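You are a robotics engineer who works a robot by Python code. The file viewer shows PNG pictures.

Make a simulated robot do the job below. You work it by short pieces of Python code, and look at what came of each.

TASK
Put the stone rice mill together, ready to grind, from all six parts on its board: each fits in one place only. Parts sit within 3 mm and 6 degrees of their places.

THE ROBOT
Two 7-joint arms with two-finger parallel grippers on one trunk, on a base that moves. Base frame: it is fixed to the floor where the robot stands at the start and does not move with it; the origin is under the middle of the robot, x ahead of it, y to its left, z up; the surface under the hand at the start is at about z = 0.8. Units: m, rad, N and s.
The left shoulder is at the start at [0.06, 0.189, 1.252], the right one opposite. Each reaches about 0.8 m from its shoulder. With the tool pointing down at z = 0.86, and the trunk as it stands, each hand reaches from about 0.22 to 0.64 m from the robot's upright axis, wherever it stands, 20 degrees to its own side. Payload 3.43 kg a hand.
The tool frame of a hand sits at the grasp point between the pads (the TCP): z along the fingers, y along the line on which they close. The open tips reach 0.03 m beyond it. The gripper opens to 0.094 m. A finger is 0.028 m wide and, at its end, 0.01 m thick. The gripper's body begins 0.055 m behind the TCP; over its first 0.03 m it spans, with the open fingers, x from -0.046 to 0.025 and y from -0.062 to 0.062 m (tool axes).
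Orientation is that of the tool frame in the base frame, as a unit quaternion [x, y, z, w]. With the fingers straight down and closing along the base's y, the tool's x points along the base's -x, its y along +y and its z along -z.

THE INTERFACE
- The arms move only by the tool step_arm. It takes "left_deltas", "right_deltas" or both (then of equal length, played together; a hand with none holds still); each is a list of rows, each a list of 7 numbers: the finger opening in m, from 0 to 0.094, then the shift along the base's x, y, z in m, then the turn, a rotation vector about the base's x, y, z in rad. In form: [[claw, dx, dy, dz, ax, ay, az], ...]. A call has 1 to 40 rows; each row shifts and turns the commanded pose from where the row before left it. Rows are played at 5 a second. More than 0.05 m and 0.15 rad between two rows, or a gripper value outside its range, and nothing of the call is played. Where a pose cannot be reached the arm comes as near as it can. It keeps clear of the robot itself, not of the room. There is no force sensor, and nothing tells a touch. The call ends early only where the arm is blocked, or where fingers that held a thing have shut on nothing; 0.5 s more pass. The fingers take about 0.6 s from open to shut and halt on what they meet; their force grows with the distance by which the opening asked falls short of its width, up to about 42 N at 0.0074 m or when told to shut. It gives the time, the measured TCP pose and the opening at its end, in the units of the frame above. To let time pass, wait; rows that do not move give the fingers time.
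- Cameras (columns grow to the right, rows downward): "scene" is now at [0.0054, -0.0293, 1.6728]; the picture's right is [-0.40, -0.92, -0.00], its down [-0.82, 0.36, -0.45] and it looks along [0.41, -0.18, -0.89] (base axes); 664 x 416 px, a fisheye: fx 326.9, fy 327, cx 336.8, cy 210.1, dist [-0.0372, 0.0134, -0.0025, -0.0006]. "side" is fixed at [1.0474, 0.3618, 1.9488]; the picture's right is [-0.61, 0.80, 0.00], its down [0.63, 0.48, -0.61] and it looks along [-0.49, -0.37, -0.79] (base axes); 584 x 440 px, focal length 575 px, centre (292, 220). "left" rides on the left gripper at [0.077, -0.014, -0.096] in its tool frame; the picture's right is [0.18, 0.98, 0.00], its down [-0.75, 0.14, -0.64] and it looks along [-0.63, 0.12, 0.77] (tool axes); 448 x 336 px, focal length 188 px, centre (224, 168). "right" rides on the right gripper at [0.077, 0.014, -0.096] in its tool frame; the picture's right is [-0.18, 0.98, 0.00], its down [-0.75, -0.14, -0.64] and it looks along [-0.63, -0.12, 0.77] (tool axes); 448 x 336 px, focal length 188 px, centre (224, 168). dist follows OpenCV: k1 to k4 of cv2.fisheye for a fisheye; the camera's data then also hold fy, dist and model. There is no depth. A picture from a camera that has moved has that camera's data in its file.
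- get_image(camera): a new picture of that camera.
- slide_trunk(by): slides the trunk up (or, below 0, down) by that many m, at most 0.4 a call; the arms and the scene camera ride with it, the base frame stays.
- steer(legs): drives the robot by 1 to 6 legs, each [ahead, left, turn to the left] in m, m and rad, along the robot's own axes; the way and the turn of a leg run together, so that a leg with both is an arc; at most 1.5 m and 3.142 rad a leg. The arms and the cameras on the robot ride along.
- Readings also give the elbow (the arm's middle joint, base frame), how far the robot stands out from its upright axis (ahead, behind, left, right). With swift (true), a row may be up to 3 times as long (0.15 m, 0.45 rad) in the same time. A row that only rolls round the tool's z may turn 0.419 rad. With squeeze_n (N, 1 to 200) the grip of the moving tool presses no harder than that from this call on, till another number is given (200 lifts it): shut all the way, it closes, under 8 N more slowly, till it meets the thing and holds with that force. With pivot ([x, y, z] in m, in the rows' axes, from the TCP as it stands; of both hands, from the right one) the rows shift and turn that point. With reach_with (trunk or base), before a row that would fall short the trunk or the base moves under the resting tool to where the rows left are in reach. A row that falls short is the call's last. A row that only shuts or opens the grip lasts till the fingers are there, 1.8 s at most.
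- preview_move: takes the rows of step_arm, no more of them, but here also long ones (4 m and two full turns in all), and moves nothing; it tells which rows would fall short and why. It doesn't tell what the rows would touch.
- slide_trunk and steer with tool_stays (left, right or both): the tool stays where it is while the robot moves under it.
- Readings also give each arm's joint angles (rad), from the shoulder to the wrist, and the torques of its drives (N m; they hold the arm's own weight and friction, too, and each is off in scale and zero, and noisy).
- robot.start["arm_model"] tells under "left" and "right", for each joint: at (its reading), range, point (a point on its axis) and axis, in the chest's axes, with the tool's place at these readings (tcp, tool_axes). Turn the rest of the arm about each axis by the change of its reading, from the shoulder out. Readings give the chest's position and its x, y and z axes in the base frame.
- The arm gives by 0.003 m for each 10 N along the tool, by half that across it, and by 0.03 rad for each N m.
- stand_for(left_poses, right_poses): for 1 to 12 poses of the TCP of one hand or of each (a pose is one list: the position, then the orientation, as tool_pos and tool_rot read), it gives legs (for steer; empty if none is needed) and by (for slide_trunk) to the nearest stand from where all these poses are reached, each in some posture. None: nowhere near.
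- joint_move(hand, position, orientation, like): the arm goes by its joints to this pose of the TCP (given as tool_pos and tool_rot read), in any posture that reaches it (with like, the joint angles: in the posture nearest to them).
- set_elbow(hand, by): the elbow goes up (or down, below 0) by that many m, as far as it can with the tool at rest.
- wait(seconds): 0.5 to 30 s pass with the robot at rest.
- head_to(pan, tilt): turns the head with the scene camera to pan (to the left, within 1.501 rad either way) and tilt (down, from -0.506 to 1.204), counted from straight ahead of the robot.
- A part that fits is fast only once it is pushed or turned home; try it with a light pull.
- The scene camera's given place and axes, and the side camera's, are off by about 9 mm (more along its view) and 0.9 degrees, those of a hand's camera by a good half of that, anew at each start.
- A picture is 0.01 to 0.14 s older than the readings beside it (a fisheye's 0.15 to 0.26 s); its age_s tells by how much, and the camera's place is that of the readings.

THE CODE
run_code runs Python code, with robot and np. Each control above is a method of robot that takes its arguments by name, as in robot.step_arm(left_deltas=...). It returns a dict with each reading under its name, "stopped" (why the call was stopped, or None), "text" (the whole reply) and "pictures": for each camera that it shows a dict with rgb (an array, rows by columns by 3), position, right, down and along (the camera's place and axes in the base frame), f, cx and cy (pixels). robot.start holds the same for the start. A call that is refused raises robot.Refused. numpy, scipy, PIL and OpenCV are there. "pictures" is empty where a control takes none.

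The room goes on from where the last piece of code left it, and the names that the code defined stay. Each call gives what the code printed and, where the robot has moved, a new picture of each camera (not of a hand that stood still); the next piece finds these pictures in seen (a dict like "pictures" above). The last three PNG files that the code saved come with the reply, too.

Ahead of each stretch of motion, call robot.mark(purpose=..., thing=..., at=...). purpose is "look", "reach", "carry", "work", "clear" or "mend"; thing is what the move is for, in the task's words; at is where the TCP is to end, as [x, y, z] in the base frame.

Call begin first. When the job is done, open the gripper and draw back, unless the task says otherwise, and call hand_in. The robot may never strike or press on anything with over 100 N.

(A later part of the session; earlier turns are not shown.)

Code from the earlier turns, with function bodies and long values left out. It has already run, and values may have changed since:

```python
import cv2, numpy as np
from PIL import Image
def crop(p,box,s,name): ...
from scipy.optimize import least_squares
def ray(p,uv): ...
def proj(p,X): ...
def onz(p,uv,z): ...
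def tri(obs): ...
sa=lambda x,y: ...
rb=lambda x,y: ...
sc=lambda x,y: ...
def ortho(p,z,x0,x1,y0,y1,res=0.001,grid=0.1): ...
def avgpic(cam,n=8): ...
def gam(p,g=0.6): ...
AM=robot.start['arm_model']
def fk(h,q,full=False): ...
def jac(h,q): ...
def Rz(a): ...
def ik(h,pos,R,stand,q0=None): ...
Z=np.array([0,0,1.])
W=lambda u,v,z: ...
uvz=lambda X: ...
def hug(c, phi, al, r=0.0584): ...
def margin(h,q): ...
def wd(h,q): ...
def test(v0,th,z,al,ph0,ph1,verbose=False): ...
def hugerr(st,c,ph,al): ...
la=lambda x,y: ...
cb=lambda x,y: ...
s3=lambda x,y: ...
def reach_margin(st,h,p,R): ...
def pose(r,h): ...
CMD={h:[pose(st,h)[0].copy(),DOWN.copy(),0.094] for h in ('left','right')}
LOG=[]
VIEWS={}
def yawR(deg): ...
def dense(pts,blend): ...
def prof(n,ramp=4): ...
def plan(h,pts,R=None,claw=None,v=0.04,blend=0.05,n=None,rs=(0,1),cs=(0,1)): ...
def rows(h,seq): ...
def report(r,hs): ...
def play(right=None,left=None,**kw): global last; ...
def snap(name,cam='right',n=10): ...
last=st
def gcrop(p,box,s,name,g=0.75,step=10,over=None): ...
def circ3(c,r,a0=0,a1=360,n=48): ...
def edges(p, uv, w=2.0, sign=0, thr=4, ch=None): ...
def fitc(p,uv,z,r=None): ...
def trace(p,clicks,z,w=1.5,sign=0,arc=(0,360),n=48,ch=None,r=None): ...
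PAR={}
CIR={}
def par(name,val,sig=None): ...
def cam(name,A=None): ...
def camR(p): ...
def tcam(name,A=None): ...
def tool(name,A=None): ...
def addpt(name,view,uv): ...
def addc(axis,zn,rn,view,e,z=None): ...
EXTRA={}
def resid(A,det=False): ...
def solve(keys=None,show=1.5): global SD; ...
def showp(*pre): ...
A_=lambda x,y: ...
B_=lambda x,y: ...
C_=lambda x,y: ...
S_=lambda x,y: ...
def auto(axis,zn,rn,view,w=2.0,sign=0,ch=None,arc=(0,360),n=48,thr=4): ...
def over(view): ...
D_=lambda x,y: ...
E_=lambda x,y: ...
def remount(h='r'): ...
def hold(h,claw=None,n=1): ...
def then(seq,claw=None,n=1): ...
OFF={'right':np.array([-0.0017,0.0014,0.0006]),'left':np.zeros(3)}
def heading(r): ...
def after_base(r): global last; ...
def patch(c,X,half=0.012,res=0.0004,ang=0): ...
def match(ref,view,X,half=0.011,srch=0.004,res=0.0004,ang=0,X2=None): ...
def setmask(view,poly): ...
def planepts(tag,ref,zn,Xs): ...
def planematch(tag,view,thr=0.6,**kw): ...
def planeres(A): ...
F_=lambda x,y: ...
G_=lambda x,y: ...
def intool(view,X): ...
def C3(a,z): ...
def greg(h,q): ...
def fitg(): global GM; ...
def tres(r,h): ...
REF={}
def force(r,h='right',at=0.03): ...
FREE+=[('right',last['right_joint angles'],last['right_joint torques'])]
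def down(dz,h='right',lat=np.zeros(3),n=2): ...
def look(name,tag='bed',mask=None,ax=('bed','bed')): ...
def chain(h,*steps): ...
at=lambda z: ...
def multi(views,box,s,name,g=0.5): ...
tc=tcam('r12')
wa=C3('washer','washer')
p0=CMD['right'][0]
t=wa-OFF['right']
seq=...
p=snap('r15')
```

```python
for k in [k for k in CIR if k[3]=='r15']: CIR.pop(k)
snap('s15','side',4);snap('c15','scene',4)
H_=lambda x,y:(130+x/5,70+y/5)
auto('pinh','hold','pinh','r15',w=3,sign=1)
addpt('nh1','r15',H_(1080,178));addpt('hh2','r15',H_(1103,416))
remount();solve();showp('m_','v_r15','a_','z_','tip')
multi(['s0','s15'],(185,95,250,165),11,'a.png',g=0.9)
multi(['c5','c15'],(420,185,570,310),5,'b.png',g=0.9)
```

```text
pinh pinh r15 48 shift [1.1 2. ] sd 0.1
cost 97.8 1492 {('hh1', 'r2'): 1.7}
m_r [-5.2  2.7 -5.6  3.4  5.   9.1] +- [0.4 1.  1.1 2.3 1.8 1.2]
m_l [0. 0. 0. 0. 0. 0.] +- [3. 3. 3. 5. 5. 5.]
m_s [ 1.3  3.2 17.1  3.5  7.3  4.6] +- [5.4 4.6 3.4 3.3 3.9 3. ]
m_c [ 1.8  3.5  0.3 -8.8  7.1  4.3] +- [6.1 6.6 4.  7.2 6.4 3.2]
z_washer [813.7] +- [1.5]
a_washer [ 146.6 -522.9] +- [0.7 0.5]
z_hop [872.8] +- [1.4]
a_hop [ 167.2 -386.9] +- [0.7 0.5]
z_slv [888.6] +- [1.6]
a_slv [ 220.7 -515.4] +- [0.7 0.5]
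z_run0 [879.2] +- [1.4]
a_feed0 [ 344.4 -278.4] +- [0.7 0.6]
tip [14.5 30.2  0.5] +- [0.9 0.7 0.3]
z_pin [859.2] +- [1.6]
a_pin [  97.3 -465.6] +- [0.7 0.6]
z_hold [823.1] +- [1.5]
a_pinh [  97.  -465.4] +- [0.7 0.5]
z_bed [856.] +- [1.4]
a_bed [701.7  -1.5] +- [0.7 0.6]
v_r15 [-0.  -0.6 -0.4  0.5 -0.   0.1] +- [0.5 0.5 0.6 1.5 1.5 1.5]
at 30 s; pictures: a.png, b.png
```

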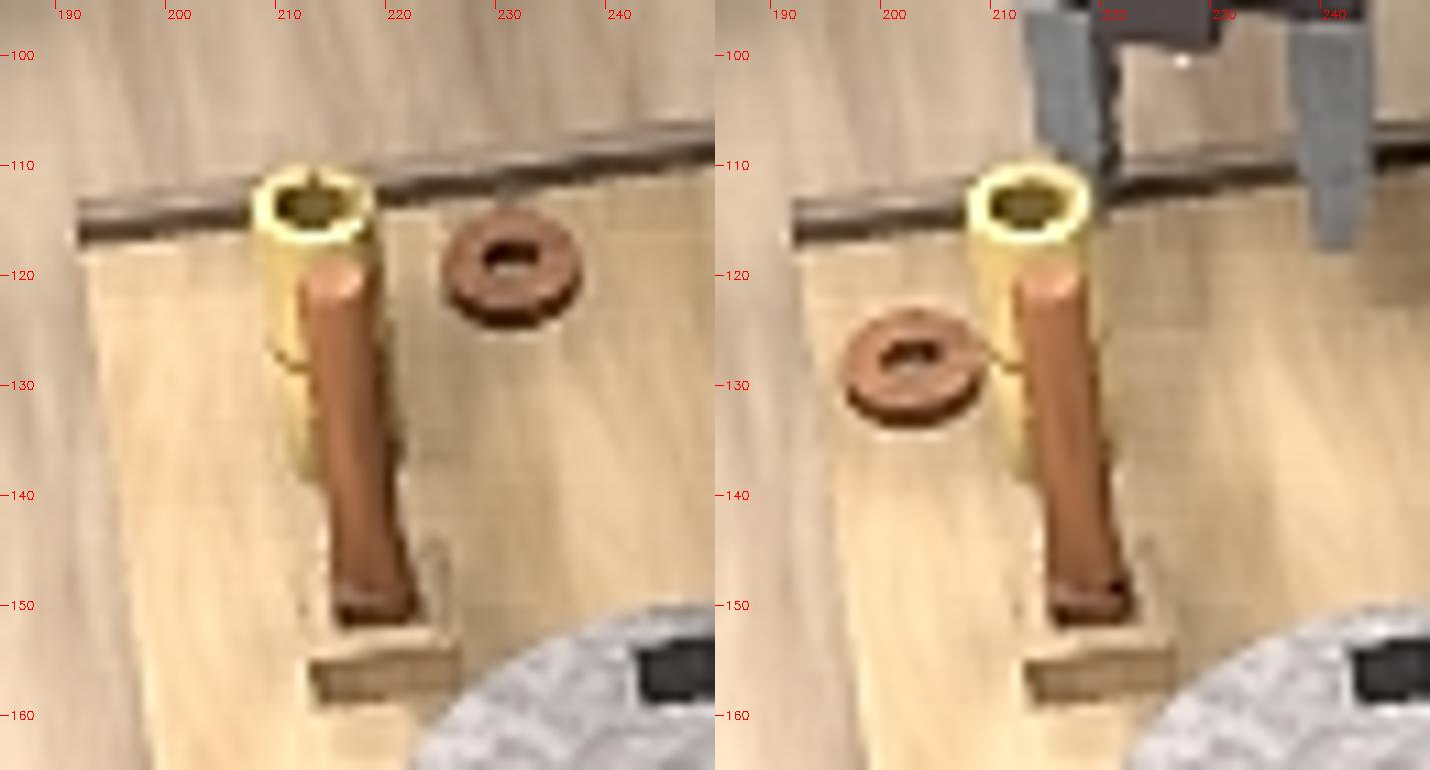

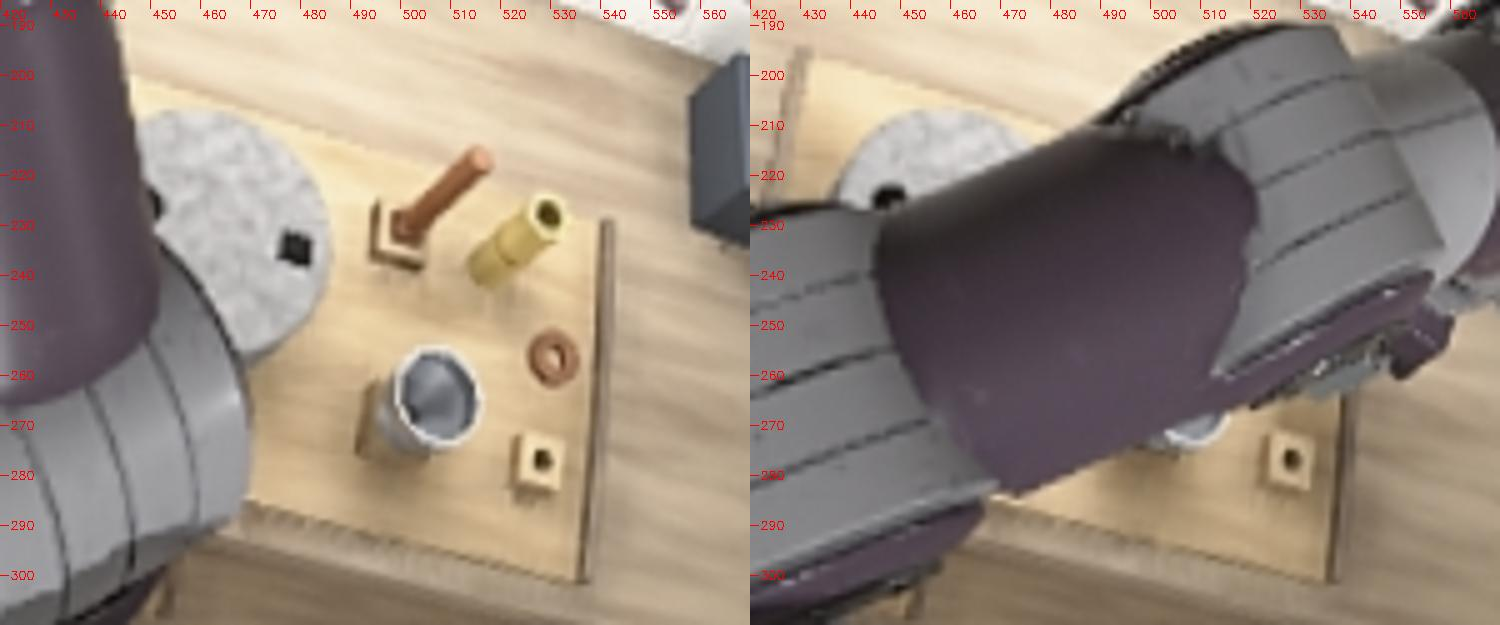

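```python
c=cam('s15'); old=onz(cam('s0'),(185+512/11,95+261/11),0.8137); new=onz(c,(185+(912-715)/11,95+360/11),0.8137)
w2=new-old+C3('washer','washer'); print(w2,uvz(w2),'sleeve',uvz(C3('slv','slv')),'peg',uvz(PAR['p_pegtop']),'moved',np.linalg.norm(new-old))
c=cam('r15');print('check',np.linalg.norm(onz(c,[H_(114,515),H_(122,545),H_(130,482)],0.8137)[:,:2]-w2[:2],axis=1))
e=trace(cam('r0'),[C_(278,670),C_(375,557),C_(475,665),C_(380,775)],0.8886,sign=-1);print('sleeve outer',fitc(cam('r0'),e,0.8886))
sh=np.array(last['chest position'])+AM['right']['point'][1];print('reach',np.linalg.norm((w2-sh)[:2]))
for y in (-110,-90,-75,-60,-41,60,75,90,105,120):
    R=yawR(y);print(y,'sleeve in tool',(R.T@(C3('slv','slv')-w2))[:2],'peg',(R.T@(PAR['p_pegtop']-w2))[:2])
print('box',uvz(onz(cam('s0'),[(145,104.5),(181,100)],0.796)))
print(last['text'])
```

```text
[ 0.2237 -0.5631  0.8137] [ 0.5401 -0.2748  0.8137] sleeve [ 0.5062 -0.2409  0.8886] peg [ 0.5063 -0.1707  0.926 ] moved 0.08699633492296228
check [0.0185 0.0193 0.0179]
sleeve outer (array([ 0.2207, -0.5151,  0.8886]), np.float64(0.014764694679883126), np.float64(0.22459025152940942))
reach 0.5493279445625656
-110 sleeve in tool [ 0.0439 -0.0192] peg [0.1093 0.0064]
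-90 sleeve in tool [ 0.0478 -0.003 ] peg [0.1005 0.0434]
-75 sleeve in tool [0.0469 0.0094] peg [0.0858 0.068 ]
-60 sleeve in tool [0.0429 0.0213] peg [0.0653 0.0878]
-41 sleeve in tool [0.0336 0.0341] peg [0.0331 0.1043]
60 sleeve in tool [-0.0399  0.0265] peg [-0.1087  0.0126]
75 sleeve in tool [-0.0454  0.0153] peg [-0.1083 -0.0159]
90 sleeve in tool [-0.0478  0.003 ] peg [-0.1005 -0.0434]
105 sleeve in tool [-0.0469 -0.0094] peg [-0.0858 -0.068 ]
120 sleeve in tool [-0.0429 -0.0213] peg [-0.0653 -0.0878]
box [[ 0.697  -0.4286  0.796 ]
 [ 0.5904 -0.4273  0.796 ]]
time_s: 30.0
left_tool_pos: [0.6371, 0.372, 1.0937]
left_tool_rot: [0.0, 1.0, 0.001, -0.001]
left_finger_gap: 0.094
left_joint angles: [0.019, 0.52, 0.255, 1.634, 0.0, 0.735, -0.019]
left_joint torques: [1.23, -12.29, -9.43, -3.71, 0.0, 0.12, -0.01]
left_elbow: [0.4294, 0.3713, 1.4779]
right_tool_pos: [0.146, -0.5233, 0.8658]
right_tool_rot: [-0.26, 0.966, -0.002, 0.0]
right_finger_gap: 0.0538
right_joint angles: [1.705, 1.309, 0.248, 0.887, 0.003, 0.693, -2.236]
right_joint torques: [0.37, -17.13, -10.25, -2.62, 0.03, 0.02, 0.02]
right_elbow: [0.172, -0.3222, 1.26]
right joints allow a turn about the tool's z of: [5.236, -0.698]
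trunk travel left (down, up): [-0.821, 0.169]
robot x, y, heading: [0.1555, 0.1746, -0.0]
stands out: [0.528, 0.251, 0.257, 0.753]
chest position: [0.1555, 0.1738, 1.249]
chest axes: [[1.0, -0.0002, -0.0005], [0.0002, 1.0, 0.0016], [0.0005, -0.0016, 1.0]]
head pan, tilt: [-0.414, 1.1]
at 30 s; pictures: none, as the robot has not moved
```

```python
OFF['right']=tool('r15')[0]-CMD['right'][0];print(OFF)
robot.mark(purpose='reach',thing='washer',at=[float(w2[0]),float(w2[1]),0.838])
p0=CMD['right'][0];t=w2-OFF['right']
seq=plan('right',[[p0[0],p0[1]-0.01,0.945],[t[0],t[1]-0.002,0.945],[t[0],t[1]-0.001,0.925]],yawR(-72),0.052,v=0.04,blend=[0.035,0.02],rs=(0.05,0.95))
full=seq+[(np.r_[t[:2],0.837],yawR(-72),0.052)]
print(len(seq),robot.preview_move(right_deltas=rows('right',full))['text'])
r=play(seq);p=snap('r16')
gcrop(p,(150,10,380,170),6,'a.png',over=[proj(cam('r16'),circ3(w2,0.0185,n=24)),proj(cam('r16'),circ3(C3('slv','slv'),0.01,n=24))])
```

```text
{'right': array([-0.0012, -0.0007,  0.0008]), 'left': array([0., 0., 0.])}
20 every row is in reach
t 34.3 stopped None chest [0.1558, 0.1736, 1.249]
right pos [ 0.2245 -0.5637  0.9267] -cmd mm [-0.5 -0.3  1.7] rot mrad [ 2.4  3.2 -0.4] gap 0.0538 
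  q [1.555, 1.318, 0.141, 0.775, 0.002, 0.908, -0.297] tau [0.3, -18.23, -11.29, -3.54, 0.02, -0.02, -0.04]
r16 cam in read tool [ 0.0764  0.0149 -0.0957] in cmd tool [ 0.0759  0.0146 -0.0976]
at 34 s; pictures: scene, right, side, a.png
```

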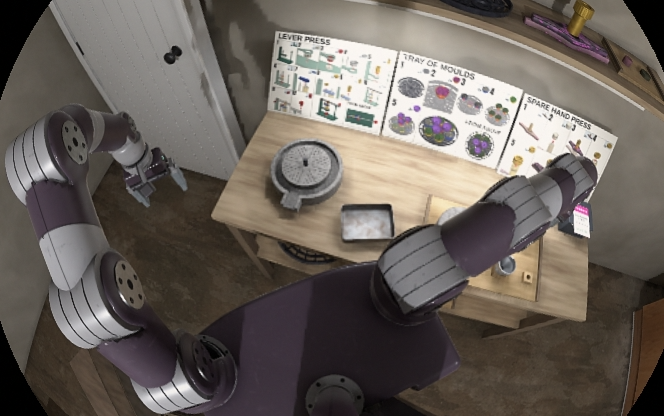

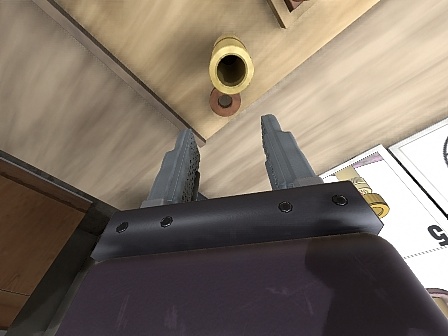

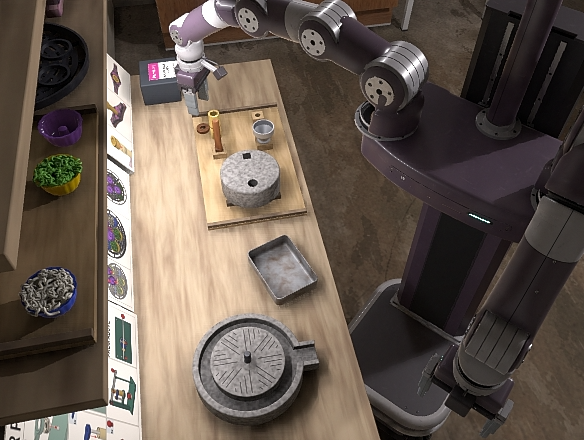

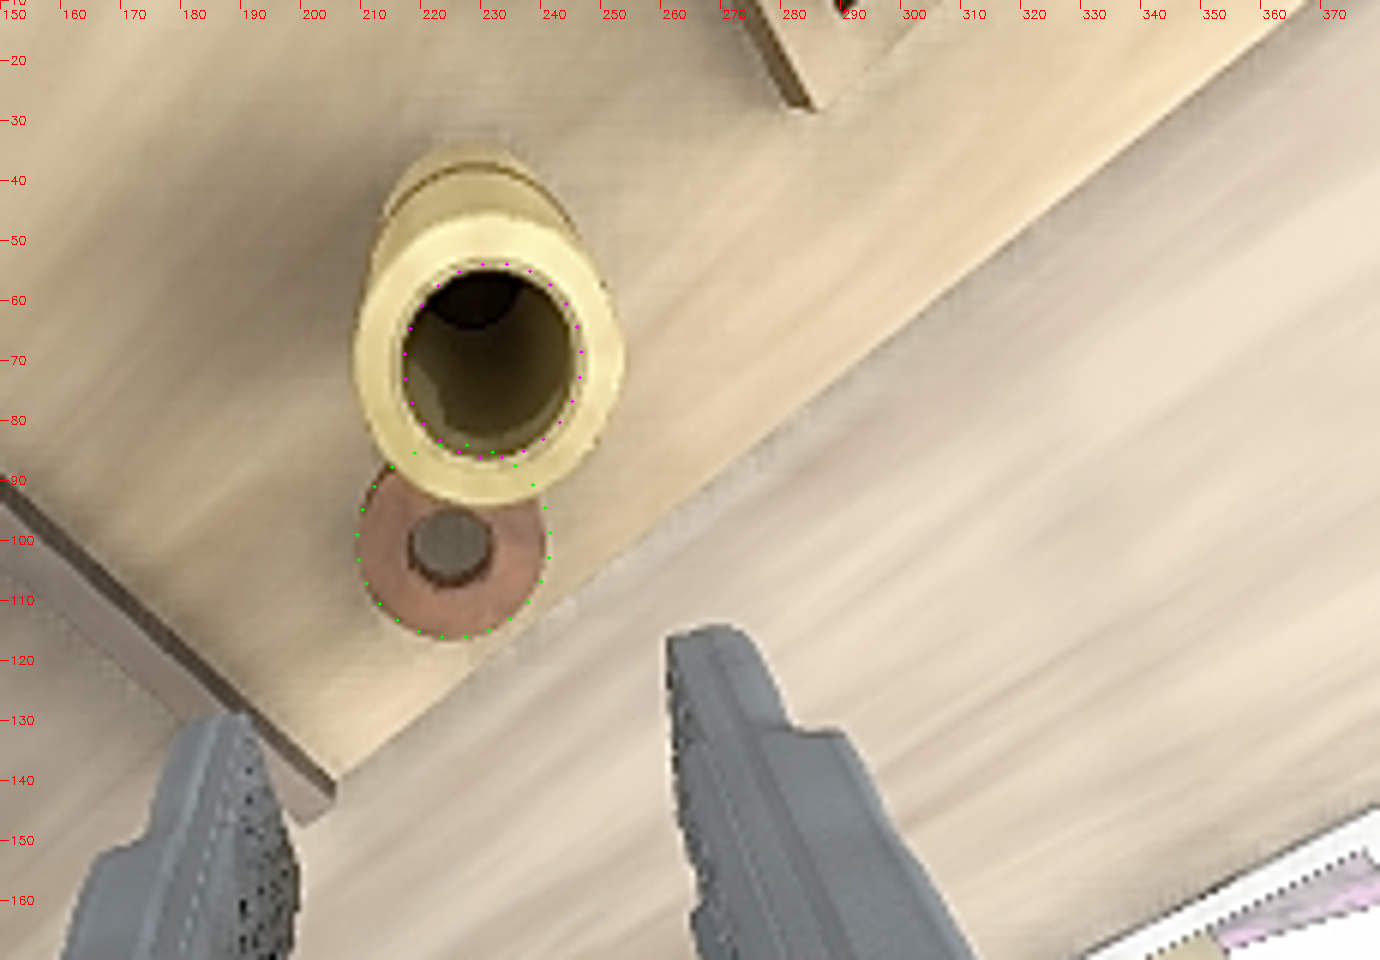

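```python
par('a_w2',w2[:2]);auto('w2','washer','wi','r16',ch=(1,0,0));auto('slv','slv','si','r16',sign=1)
auto('w2','washer','wo','r16',ch=(-1,1.3,0),arc=(-160,40))
addpt('ph3','r16',(150+817/6,10+113/6));addpt('ph3','r0',C_(570,817))
remount();solve();showp('m_r','a_w2','z_washer','z_slv')
w2=C3('w2','washer');print(intool('r16',w2),intool('r16',C3('slv','slv')))
for v in (-1,-2): FREE.append(('right',LOG[v][0]['right_joint angles'],LOG[v][0]['right_joint torques']))
fitg();REF['right']=tres(last,'right')
d=w2+[0,0,0.0242]-tool('r16')[0];print(d);p0=CMD['right'][0]
r=play(plan('right',[p0+d*[1,1,.5],p0+d],v=0.025,claw=0.049));F=force(r)
p=snap('r17');gcrop(p,(140,70,330,210),7,'a.png',over=[proj(cam('r17'),circ3(w2,0.0185,n=24))])
snap('s17','side',3);gcrop(VIEWS['s17'],(170,70,250,150),10,'b.png',g=0.9)
```

```text
w2 wi r16 42 shift [-0.4 -0.4] sd 0.34
slv si r16 48 shift [-0.6 -0.4] sd 0.09
w2 wo r16 48 shift [-0.5 -0.6] sd 0.23
cost 109.0 1640 {('hh1', 'r2'): 1.8}
m_r [-5.3  2.5 -5.9  3.6  4.8  9.1] +- [0.4 1.  1.1 2.3 1.8 1.2]
z_washer [813.8] +- [1.5]
z_slv [888.5] +- [1.5]
a_w2 [ 223.4 -563.1] +- [0.6 0.6]
[ 0.0009 -0.0014  0.1126] [0.0474 0.0104 0.0379]
[ 0.2672  2.8938  0.8511  0.7747 -0.0093] [0.2232 0.4688 0.3216 0.2865 0.0338 0.0436 0.035 ]
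[-0.0015  0.0005 -0.0884]
t 35.8 stopped None chest [0.156, 0.175, 1.2487]
right pos [ 0.2226 -0.5643  0.839 ] -cmd mm [-0.8 -1.4  2.4] rot mrad [ 2.4  3.2 -0.4] gap 0.0508 
  q [1.557, 1.693, 0.012, 0.489, 0.0, 0.949, -0.298] tau [0.54, -16.8, -9.38, -3.17, 0.07, -0.27, -0.04]
right force on tool (u,v,z) [-0.7  0.7  4. ]
r17 cam in read tool [ 0.0777  0.0149 -0.0964] in cmd tool [ 0.0763  0.0139 -0.099 ]
at 36 s; pictures: scene, right, side, a.png, b.png
```

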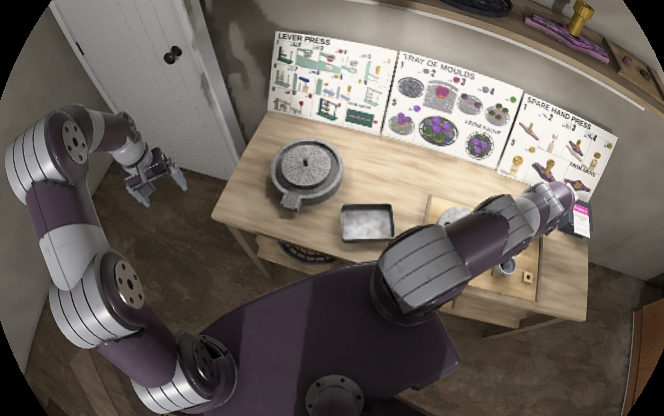

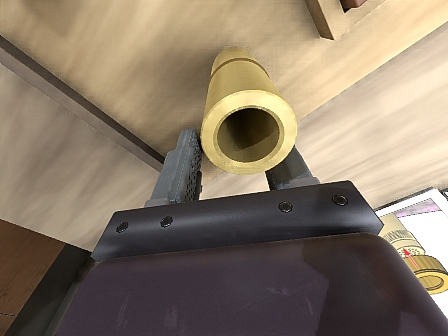

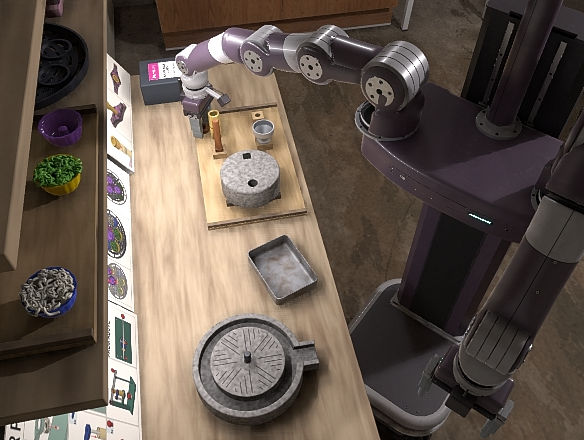

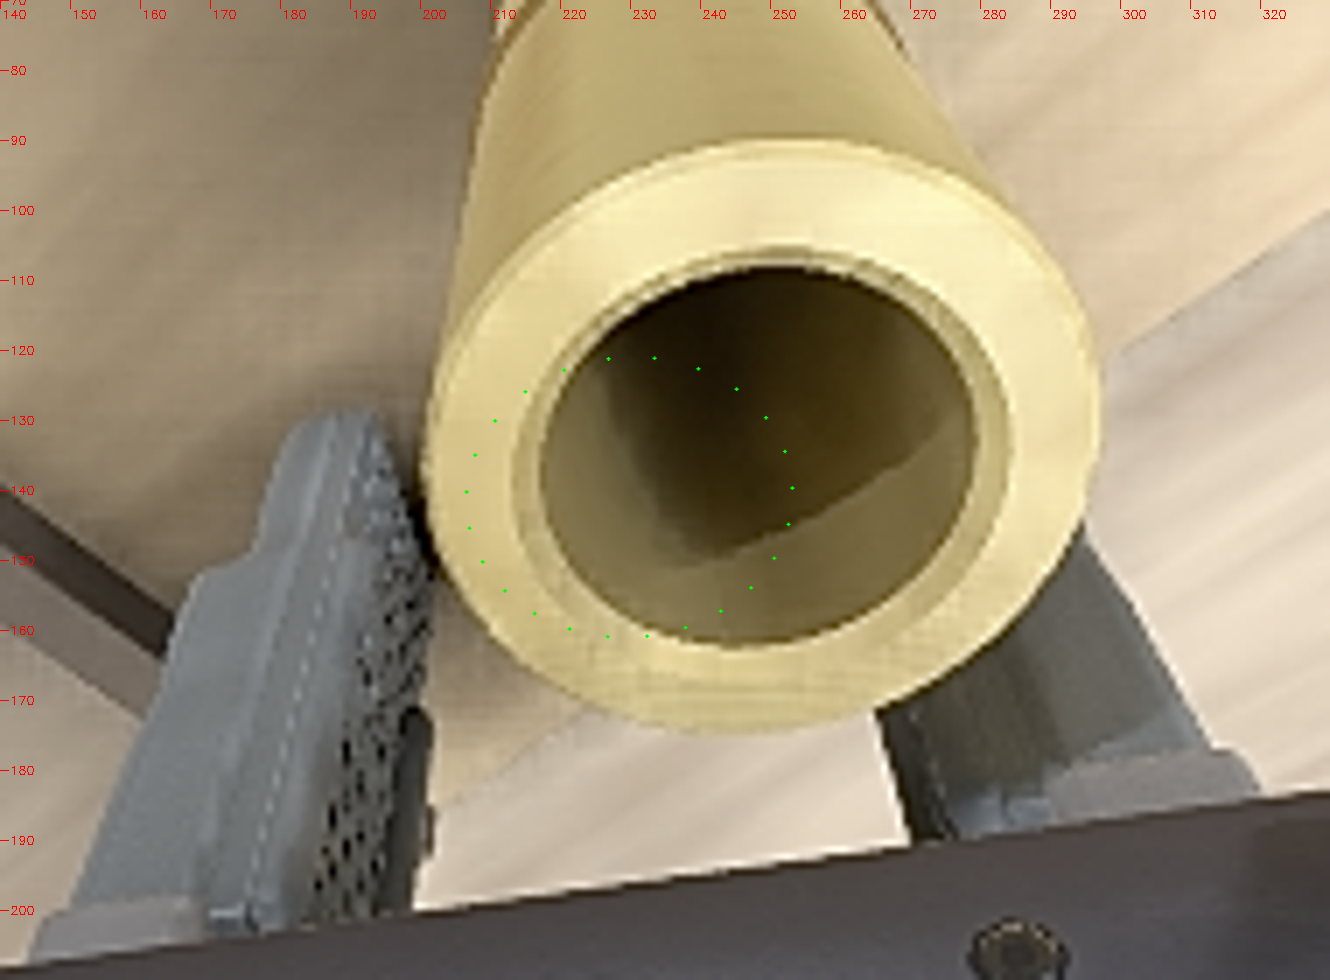

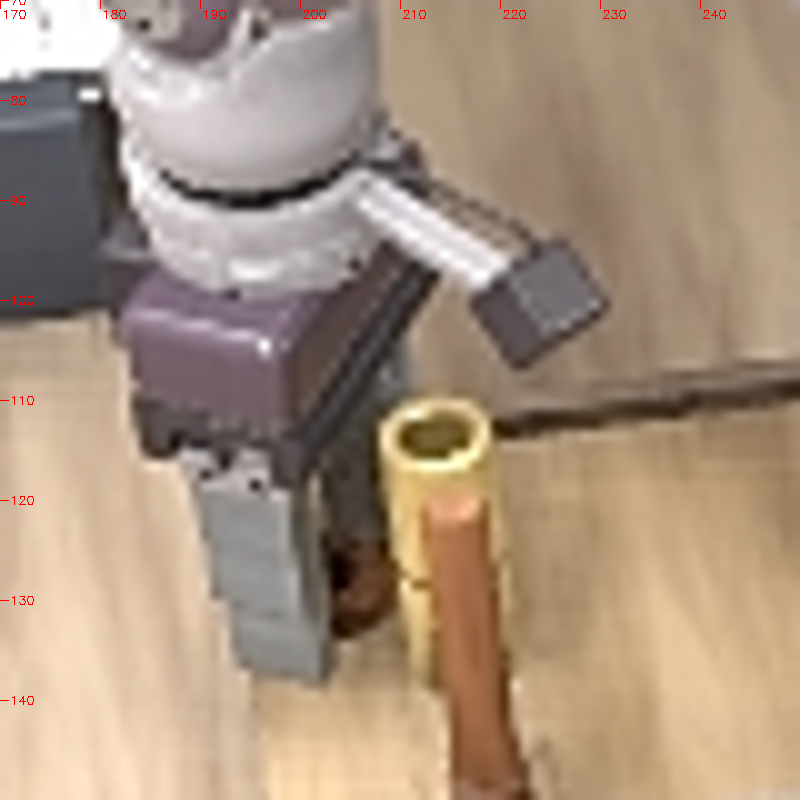

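```python
auto('slv','slv','si','r17',sign=1,w=4)
EXTRA['touch']=lambda A:(A['z_washer'][0]-(tool('r17',A)[0][2]-0.03+0.007))/0.0008
remount();solve();showp('m_r','a_','z_','tip')
print(intool('r17',C3('w2','washer')))
x=intool('r17',C3('w2','washer'));lat=CMD['right'][1]@[x[0],x[1],0]
r=play(then(plan('right',[CMD['right'][0]+0.0022*Z+lat],n=1),0.0));force(r)
if 0.032<r['right_finger_gap']<0.039:
    bc=C3('bed','bed');robot.mark(purpose='carry',thing='washer',at=[float(bc[0]),float(bc[1]),0.889])
    p0=CMD['right'][0];t=bc-np.array([-0.001,-0.0008,0.0012])
    seq=plan('right',[[p0[0],p0[1],0.945],W(0.46,-0.24,0.995),[t[0]-.02,t[1]-.02,0.965],[t[0],t[1],0.93]],yawR(-41.4),v=0.046,blend=[0.02,0.05,0.03],rs=(0.25,0.9))
    pv=robot.preview_move(right_deltas=rows('right',seq))['text'];print(len(seq),pv)
    if pv.startswith('every'):
        r=play(seq);p=snap('r18');gcrop(p,(170,80,290,180),10,'a.png')
```

```text
slv si r17 46 shift [-0.5  0.3] sd 0.05
cost 112.3 1693 {('hh1', 'r2'): 1.8, 'prior m_r': 1.5}
m_r [-5.1  3.3 -6.5  3.8  4.4  9. ] +- [0.3 0.7 0.8 2.1 1.7 1.2]
z_washer [815.3] +- [0.8]
a_washer [ 146.2 -522.6] +- [0.5 0.5]
z_hop [874.2] +- [0.9]
a_hop [ 166.9 -386.8] +- [0.5 0.5]
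z_slv [890.1] +- [1.2]
a_slv [ 220.2 -515.1] +- [0.5 0.5]
z_run0 [880.3] +- [1.]
a_feed0 [ 344.  -278.4] +- [0.5 0.6]
tip [14.3 29.9  0.7] +- [0.7 0.6 0.2]
z_pin [860.7] +- [1.2]
a_pin [  97.  -465.4] +- [0.6 0.5]
z_hold [824.4] +- [1.]
a_pinh [  96.8 -465.3] +- [0.5 0.4]
z_bed [857.1] +- [1.1]
a_bed [701.6  -1.4] +- [0.6 0.6]
a_w2 [ 223.2 -562.9] +- [0.5 0.6]
[0.0005 0.0006 0.0234]
t 36.6 stopped None chest [0.1555, 0.1745, 1.2478]
right pos [ 0.2245 -0.5622  0.8393] -cmd mm [0.7 0.1 0.5] rot mrad [ 2.4  3.2 -0.4] gap 0.0346 
  q [1.557, 1.672, 0.026, 0.506, -0.002, 0.939, -0.297] tau [0.75, -17.98, -11.29, -4.12, 0.03, 0.07, -0.05]
right force on tool (u,v,z) [ 0.3  0.  -0.7]
23 every row is in reach
t 41.6 stopped None chest [0.1578, 0.1756, 1.2495]
right pos [ 0.7017 -0.0005  0.9309] -cmd mm [-0.9  0.1  0.9] rot mrad [-4.2  5.9  1.3] gap 0.0346 
  q [-0.026, 1.012, 0.342, 1.15, -0.003, 0.639, 0.752] tau [0.8, -16.08, -10.75, -3.49, 0.06, 0.14, -0.06]
r18 cam in read tool [ 0.0761  0.015  -0.0967] in cmd tool [ 0.0767  0.015  -0.0976]
at 42 s; pictures: scene, right, side, a.png
```

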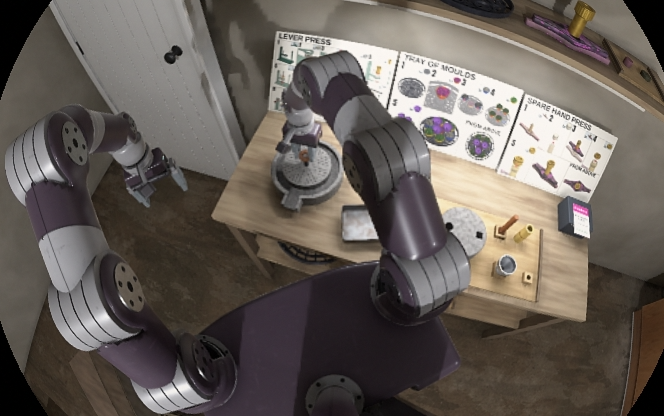

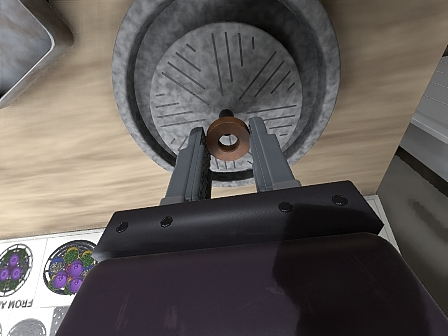

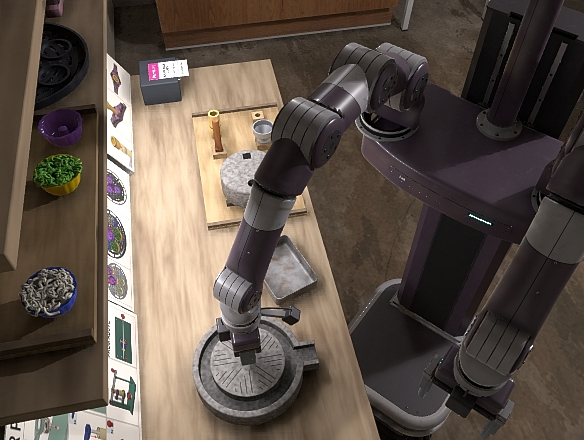

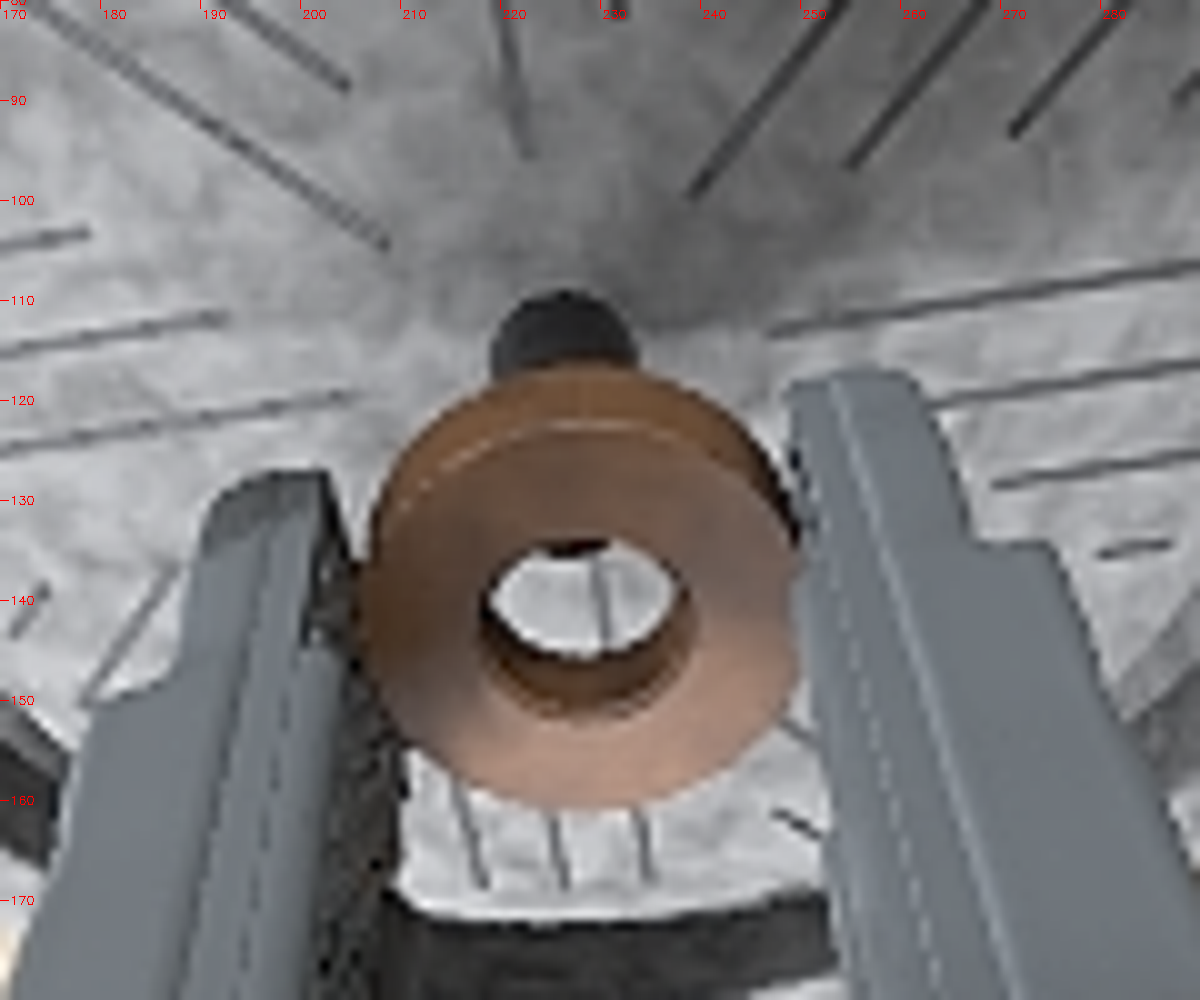

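```python
WM=[[(165,200),(176,146),(188,124),(205,120),(218,106),(236,106),(245,114),(265,113),(278,132),(300,190)]]
setmask('r18',WM);planematch('bed','r18')
J_=lambda x,y:(190+x/10,100+y/10)
addc('pin2','pin2','pint','r14',trace(cam('r14'),[J_(308,565),J_(462,560),J_(385,505),J_(385,622)],0.885,ch=(0,0,-1),arc=(30,250),r=0.0056),0.885)
EXTRA['pin2']=lambda A:(A['z_pin2'][0]-A['z_bed'][0]-0.028)/0.0004
remount();solve();showp('m_r','a_bed','z_bed','a_pin2','z_pin2','v_r18')
tc=tcam('r18');K_=lambda x,y:(170+x/10,80+y/10)
eo=np.r_[edges(tc,proj(tc,circ3([0,0,.024],0.0183,125,235,24)),2.5,1)]
ei=edges(tc,proj(tc,circ3([0,0,.024],0.008,-45,45,14)),2.5,-1);ei2=edges(tc,proj(tc,circ3([0,0,.024],0.008,100,260,24)),1.5,1,thr=2)
eb=edges(tc,proj(tc,circ3([0,0,.031],0.008,135,225,14)),2.5,-1);eob=edges(tc,proj(tc,np.r_[circ3([0,0,.031],0.0183,25,60,10),circ3([0,0,.031],0.0183,-70,-25,10)]),2.5,1)
for z in (0.023,0.024,0.025):
    print(z,'inner top',fitc(tc,np.r_[ei,ei2],z),'outer top',fitc(tc,eo,z,0.0182)[0],'bottom',fitc(tc,eb,z+.007,.008)[0],fitc(tc,eob,z+.007,.0183)[0])
print('pin top',intool('r18',C3('pin2','pin2'))*1000,'hole',intool('r18',C3('bed','bed'))*1000)
gcrop(VIEWS['r18'],(190,95,270,175),12,'a.png',over=[np.r_[eo,ei,ei2,eb,eob],proj(cam('r18'),circ3(C3('pin2','pin2'),0.0058,n=24))])
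```

```text
bed r18 9 [-0.16 -0.46  0.97] [0.08 0.09 0.01]
cost 116.6 1763 {('hh1', 'r2'): 1.8}
m_r [-5.1  3.3 -6.5  3.7  4.3  9. ] +- [0.3 0.7 0.8 2.1 1.7 1.2]
z_bed [857.1] +- [1.1]
a_bed [701.6  -1.5] +- [0.6 0.5]
v_r18 [ 0.3 -0.2  0.1  0.3 -0.2  0.9] +- [0.3 0.3 0.3 1.4 1.3 1.2]
z_pin2 [885.1] +- [1.1]
a_pin2 [701.9  -1.9] +- [0.6 0.6]
0.023 inner top (array([-0.0004,  0.0004,  0.023 ]), np.float64(0.008133431101916867), np.float64(0.529983061825713)) outer top [0.0002 0.     0.023 ] bottom [0.0012 0.0003 0.03  ] [0.0004 0.0001 0.03  ]
0.024 inner top (array([-0.001 ,  0.0003,  0.024 ]), np.float64(0.008197875270660921), np.float64(0.5342247005621616)) outer top [-0.0006 -0.0001  0.024 ] bottom [0.0006 0.0002 0.031 ] [0.    0.    0.031]
0.025 inner top (array([-0.0016,  0.0002,  0.025 ]), np.float64(0.008262317843603397), np.float64(0.538466625884672)) outer top [-0.0014 -0.0002  0.025 ] bottom [-0.      0.0001  0.032 ] [-0.0004 -0.      0.032 ]
pin top [-1.1063 -1.3095 45.927 ] hole [-0.6259 -1.0173 73.9057]
at 42 s; pictures: a.png
```

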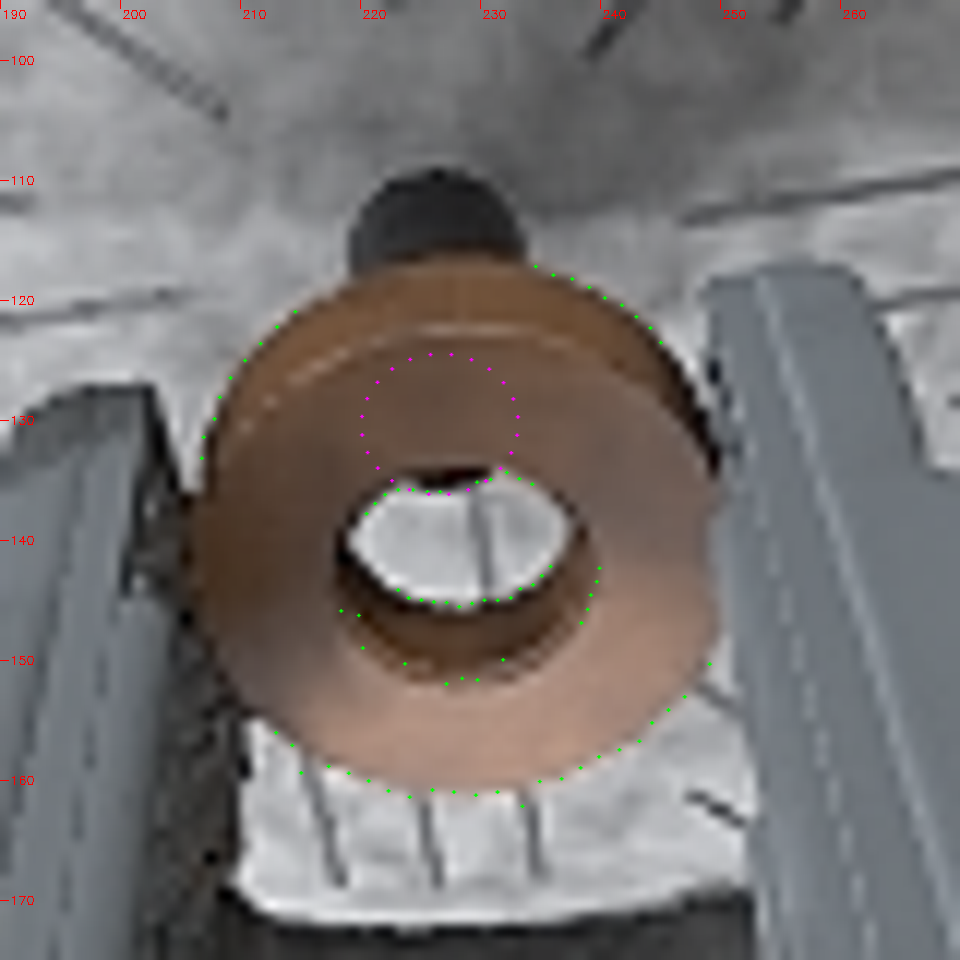

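```python
REF['right']=tres(last,'right')
t,R=tool('r18');wt=t+R@[-0.0003,0.0001,0.0312]
d=np.r_[(PAR['a_pin2']+PAR['a_bed'])/2-wt[:2],0];gapz=wt[2]-PAR['z_bed'][0];print(d,gapz)
p0=CMD['right'][0]
r=play(plan('right',[p0+d-0.007*Z,p0+d-0.023*Z],v=0.008,blend=0.004));F=force(r)
x=look('r19',mask=WM)
if F[2]<4 and x[2]<0.0525:
    r,F=down(x[2]-0.0312+0.0012,n=4);x=look('r20',mask=WM);multi(['r19','r20'],(190,95,270,175),9,'a.png',g=0.7)
```

```text
[-0.0005 -0.0014  0.    ] 0.04270092750347376
t 43.4 stopped None chest [0.1579, 0.1756, 1.2495]
right pos [ 0.7024 -0.0041  0.9079] -cmd mm [ 0.4 -2.2  0.9] rot mrad [-3.   3.3  1.3] gap 0.0346 
  q [-0.021, 1.07, 0.346, 1.114, -0.002, 0.613, 0.745] tau [0.67, -16.83, -9.89, -2.89, 0.03, 0.05, -0.02]
right force on tool (u,v,z) [0.  0.  0.6]
r19 cam in read tool [ 0.0778  0.0159 -0.0964] in cmd tool [ 0.0761  0.0148 -0.0973]
bed r19 7 [-0.21  0.51  0.97] [0.08 0.03 0.01]
cost 117.8 1783 {}
r19 target in tool [ 1.1  0.9 50.7]
t 44.6 stopped None chest [0.1571, 0.1758, 1.2499]
right pos [ 0.7018 -0.0026  0.8899] -cmd mm [-0.2 -0.7  3.6] rot mrad [ 0.   0.  -1.3] gap 0.0346 
  q [-0.019, 1.126, 0.346, 1.077, 0.0, 0.593, 0.742] tau [0.39, -14.05, -8.84, -2.09, -0.25, -0.08, 0.09]
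right force on tool (u,v,z) [-1.1  0.2  5.9]
r20 cam in read tool [ 0.0773  0.0154 -0.0953] in cmd tool [ 0.077   0.0148 -0.0989]
bed r20 7 [-0.    1.55  0.97] [0.07 0.1  0.01]
cost 120.6 1803 {}
r20 target in tool [ 1.2  1.2 31.8]
at 45 s; pictures: scene, right, side, a.png
```

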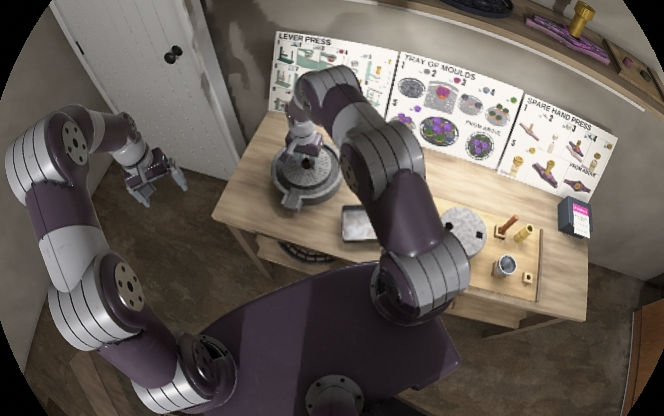

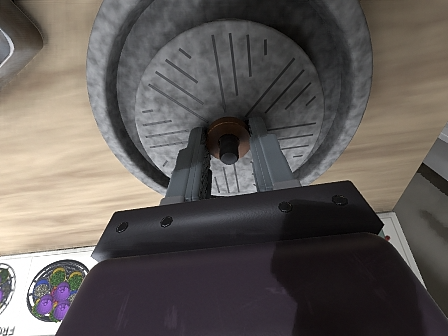

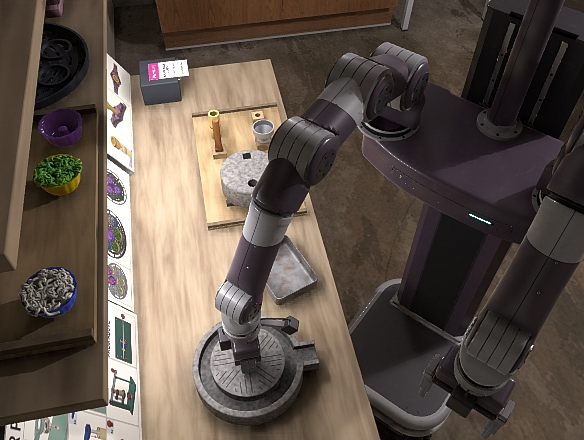

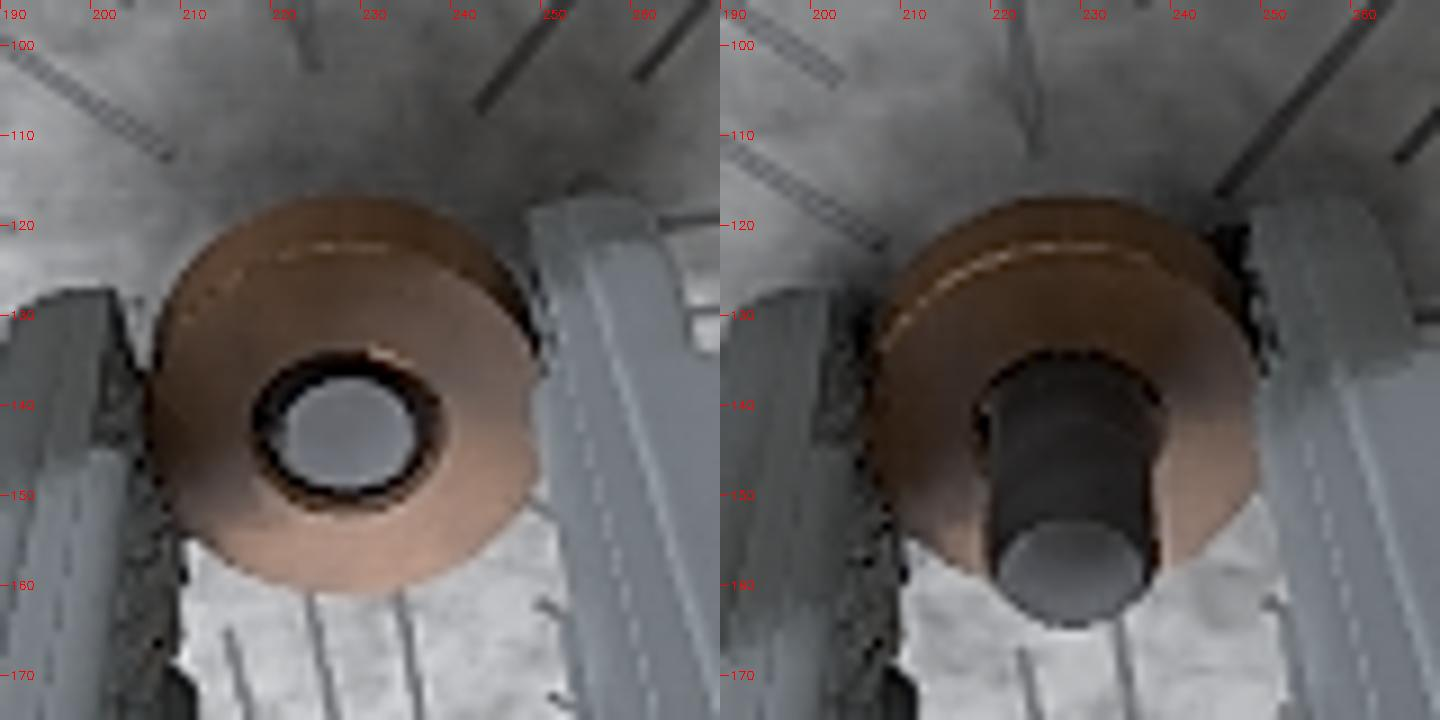

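```python
sq=np.mean([PAR['p_sq%d'%i] for i in (1,2,3,4)],0);print('sq',uvz(sq),'feed',uvz(C3('feed0','run0')),[uvz(PAR['p_sq%d'%i]-sq) for i in (1,2,3,4)])
rc=W(0.4425,-0.026,0.8803);ov={}
for v,arc,sg in [('r0',(-15,100),0),('r1',(-45,10),0),('r4',(-110,-45),0),('c0',(-130,60),0),('s0',(140,300),0)]:
    c=cam(v);e=edges(c,proj(c,circ3(rc-0.001*Z,0.0745,*arc,40)),3,ch=(1,0,-1),thr=2);ov[v]=e
    f=fitc(c,e,0.8793);f2=fitc(c,e,0.8793,0.0745);print(v,len(e),uvz(f[0]),f[1:],uvz(f2[0]))
Xs=np.vstack([onz(cam(v),e,0.8793) for v,e in ov.items() if v[0]=='r'])
s=least_squares(lambda x:(np.linalg.norm(Xs[:,:2]-x[:2],axis=1)-x[2])*1000,np.r_[rc[:2],.075],loss='soft_l1',f_scale=.3);print(s.x,uvz(np.r_[s.x[:2],0]))
rc=np.r_[s.x[:2],0.8803];RR=s.x[2]
for v,box,sc_,nm in [('r4',(0,0,130,160),6,'a.png'),('r1',(340,10,448,180),6,'b.png'),('r0',(280,30,420,160),7,'c.png')]:
    c=cam(v);gcrop(c,box,sc_,nm,over=[ov[v],proj(c,circ3(rc,RR,n=72)),proj(c,circ3(rc-0.06*Z,RR,n=72))])
```

```text
sq [ 0.4416 -0.0757  0.8803] feed [0.4422 0.0184 0.8803] [array([-0.0103, -0.0101, -0.0001]), array([-0.0101,  0.0104, -0.    ]), array([0.0104, 0.0102, 0.    ]), array([ 0.0099, -0.0105,  0.0001])]
r0 34 [ 0.4418 -0.0261  0.8793] (np.float64(0.07321447280745096), np.float64(0.24225021921507847)) [ 0.442  -0.0276  0.8793]
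r1 11 [ 0.4589 -0.0256  0.8793] (np.float64(0.05615311128238858), np.float64(0.09835612006094431)) [ 0.4405 -0.0266  0.8793]
r4 24 [ 0.4363 -0.0224  0.8793] (np.float64(0.07938193994932838), np.float64(0.20441362373977806)) [ 0.4409 -0.0243  0.8793]
c0 40 [ 0.4402 -0.0259  0.8793] (np.float64(0.0743898568241816), np.float64(0.3940993961058008)) [ 0.4401 -0.0259  0.8793]
s0 40 [ 0.4421 -0.0242  0.8793] (np.float64(0.07422917635987777), np.float64(0.4434612448443734)) [ 0.4422 -0.0238  0.8793]
[ 0.3146 -0.3114  0.0729] [ 0.4419 -0.0258  0.    ]
at 45 s; pictures: a.png, b.png, c.png
```

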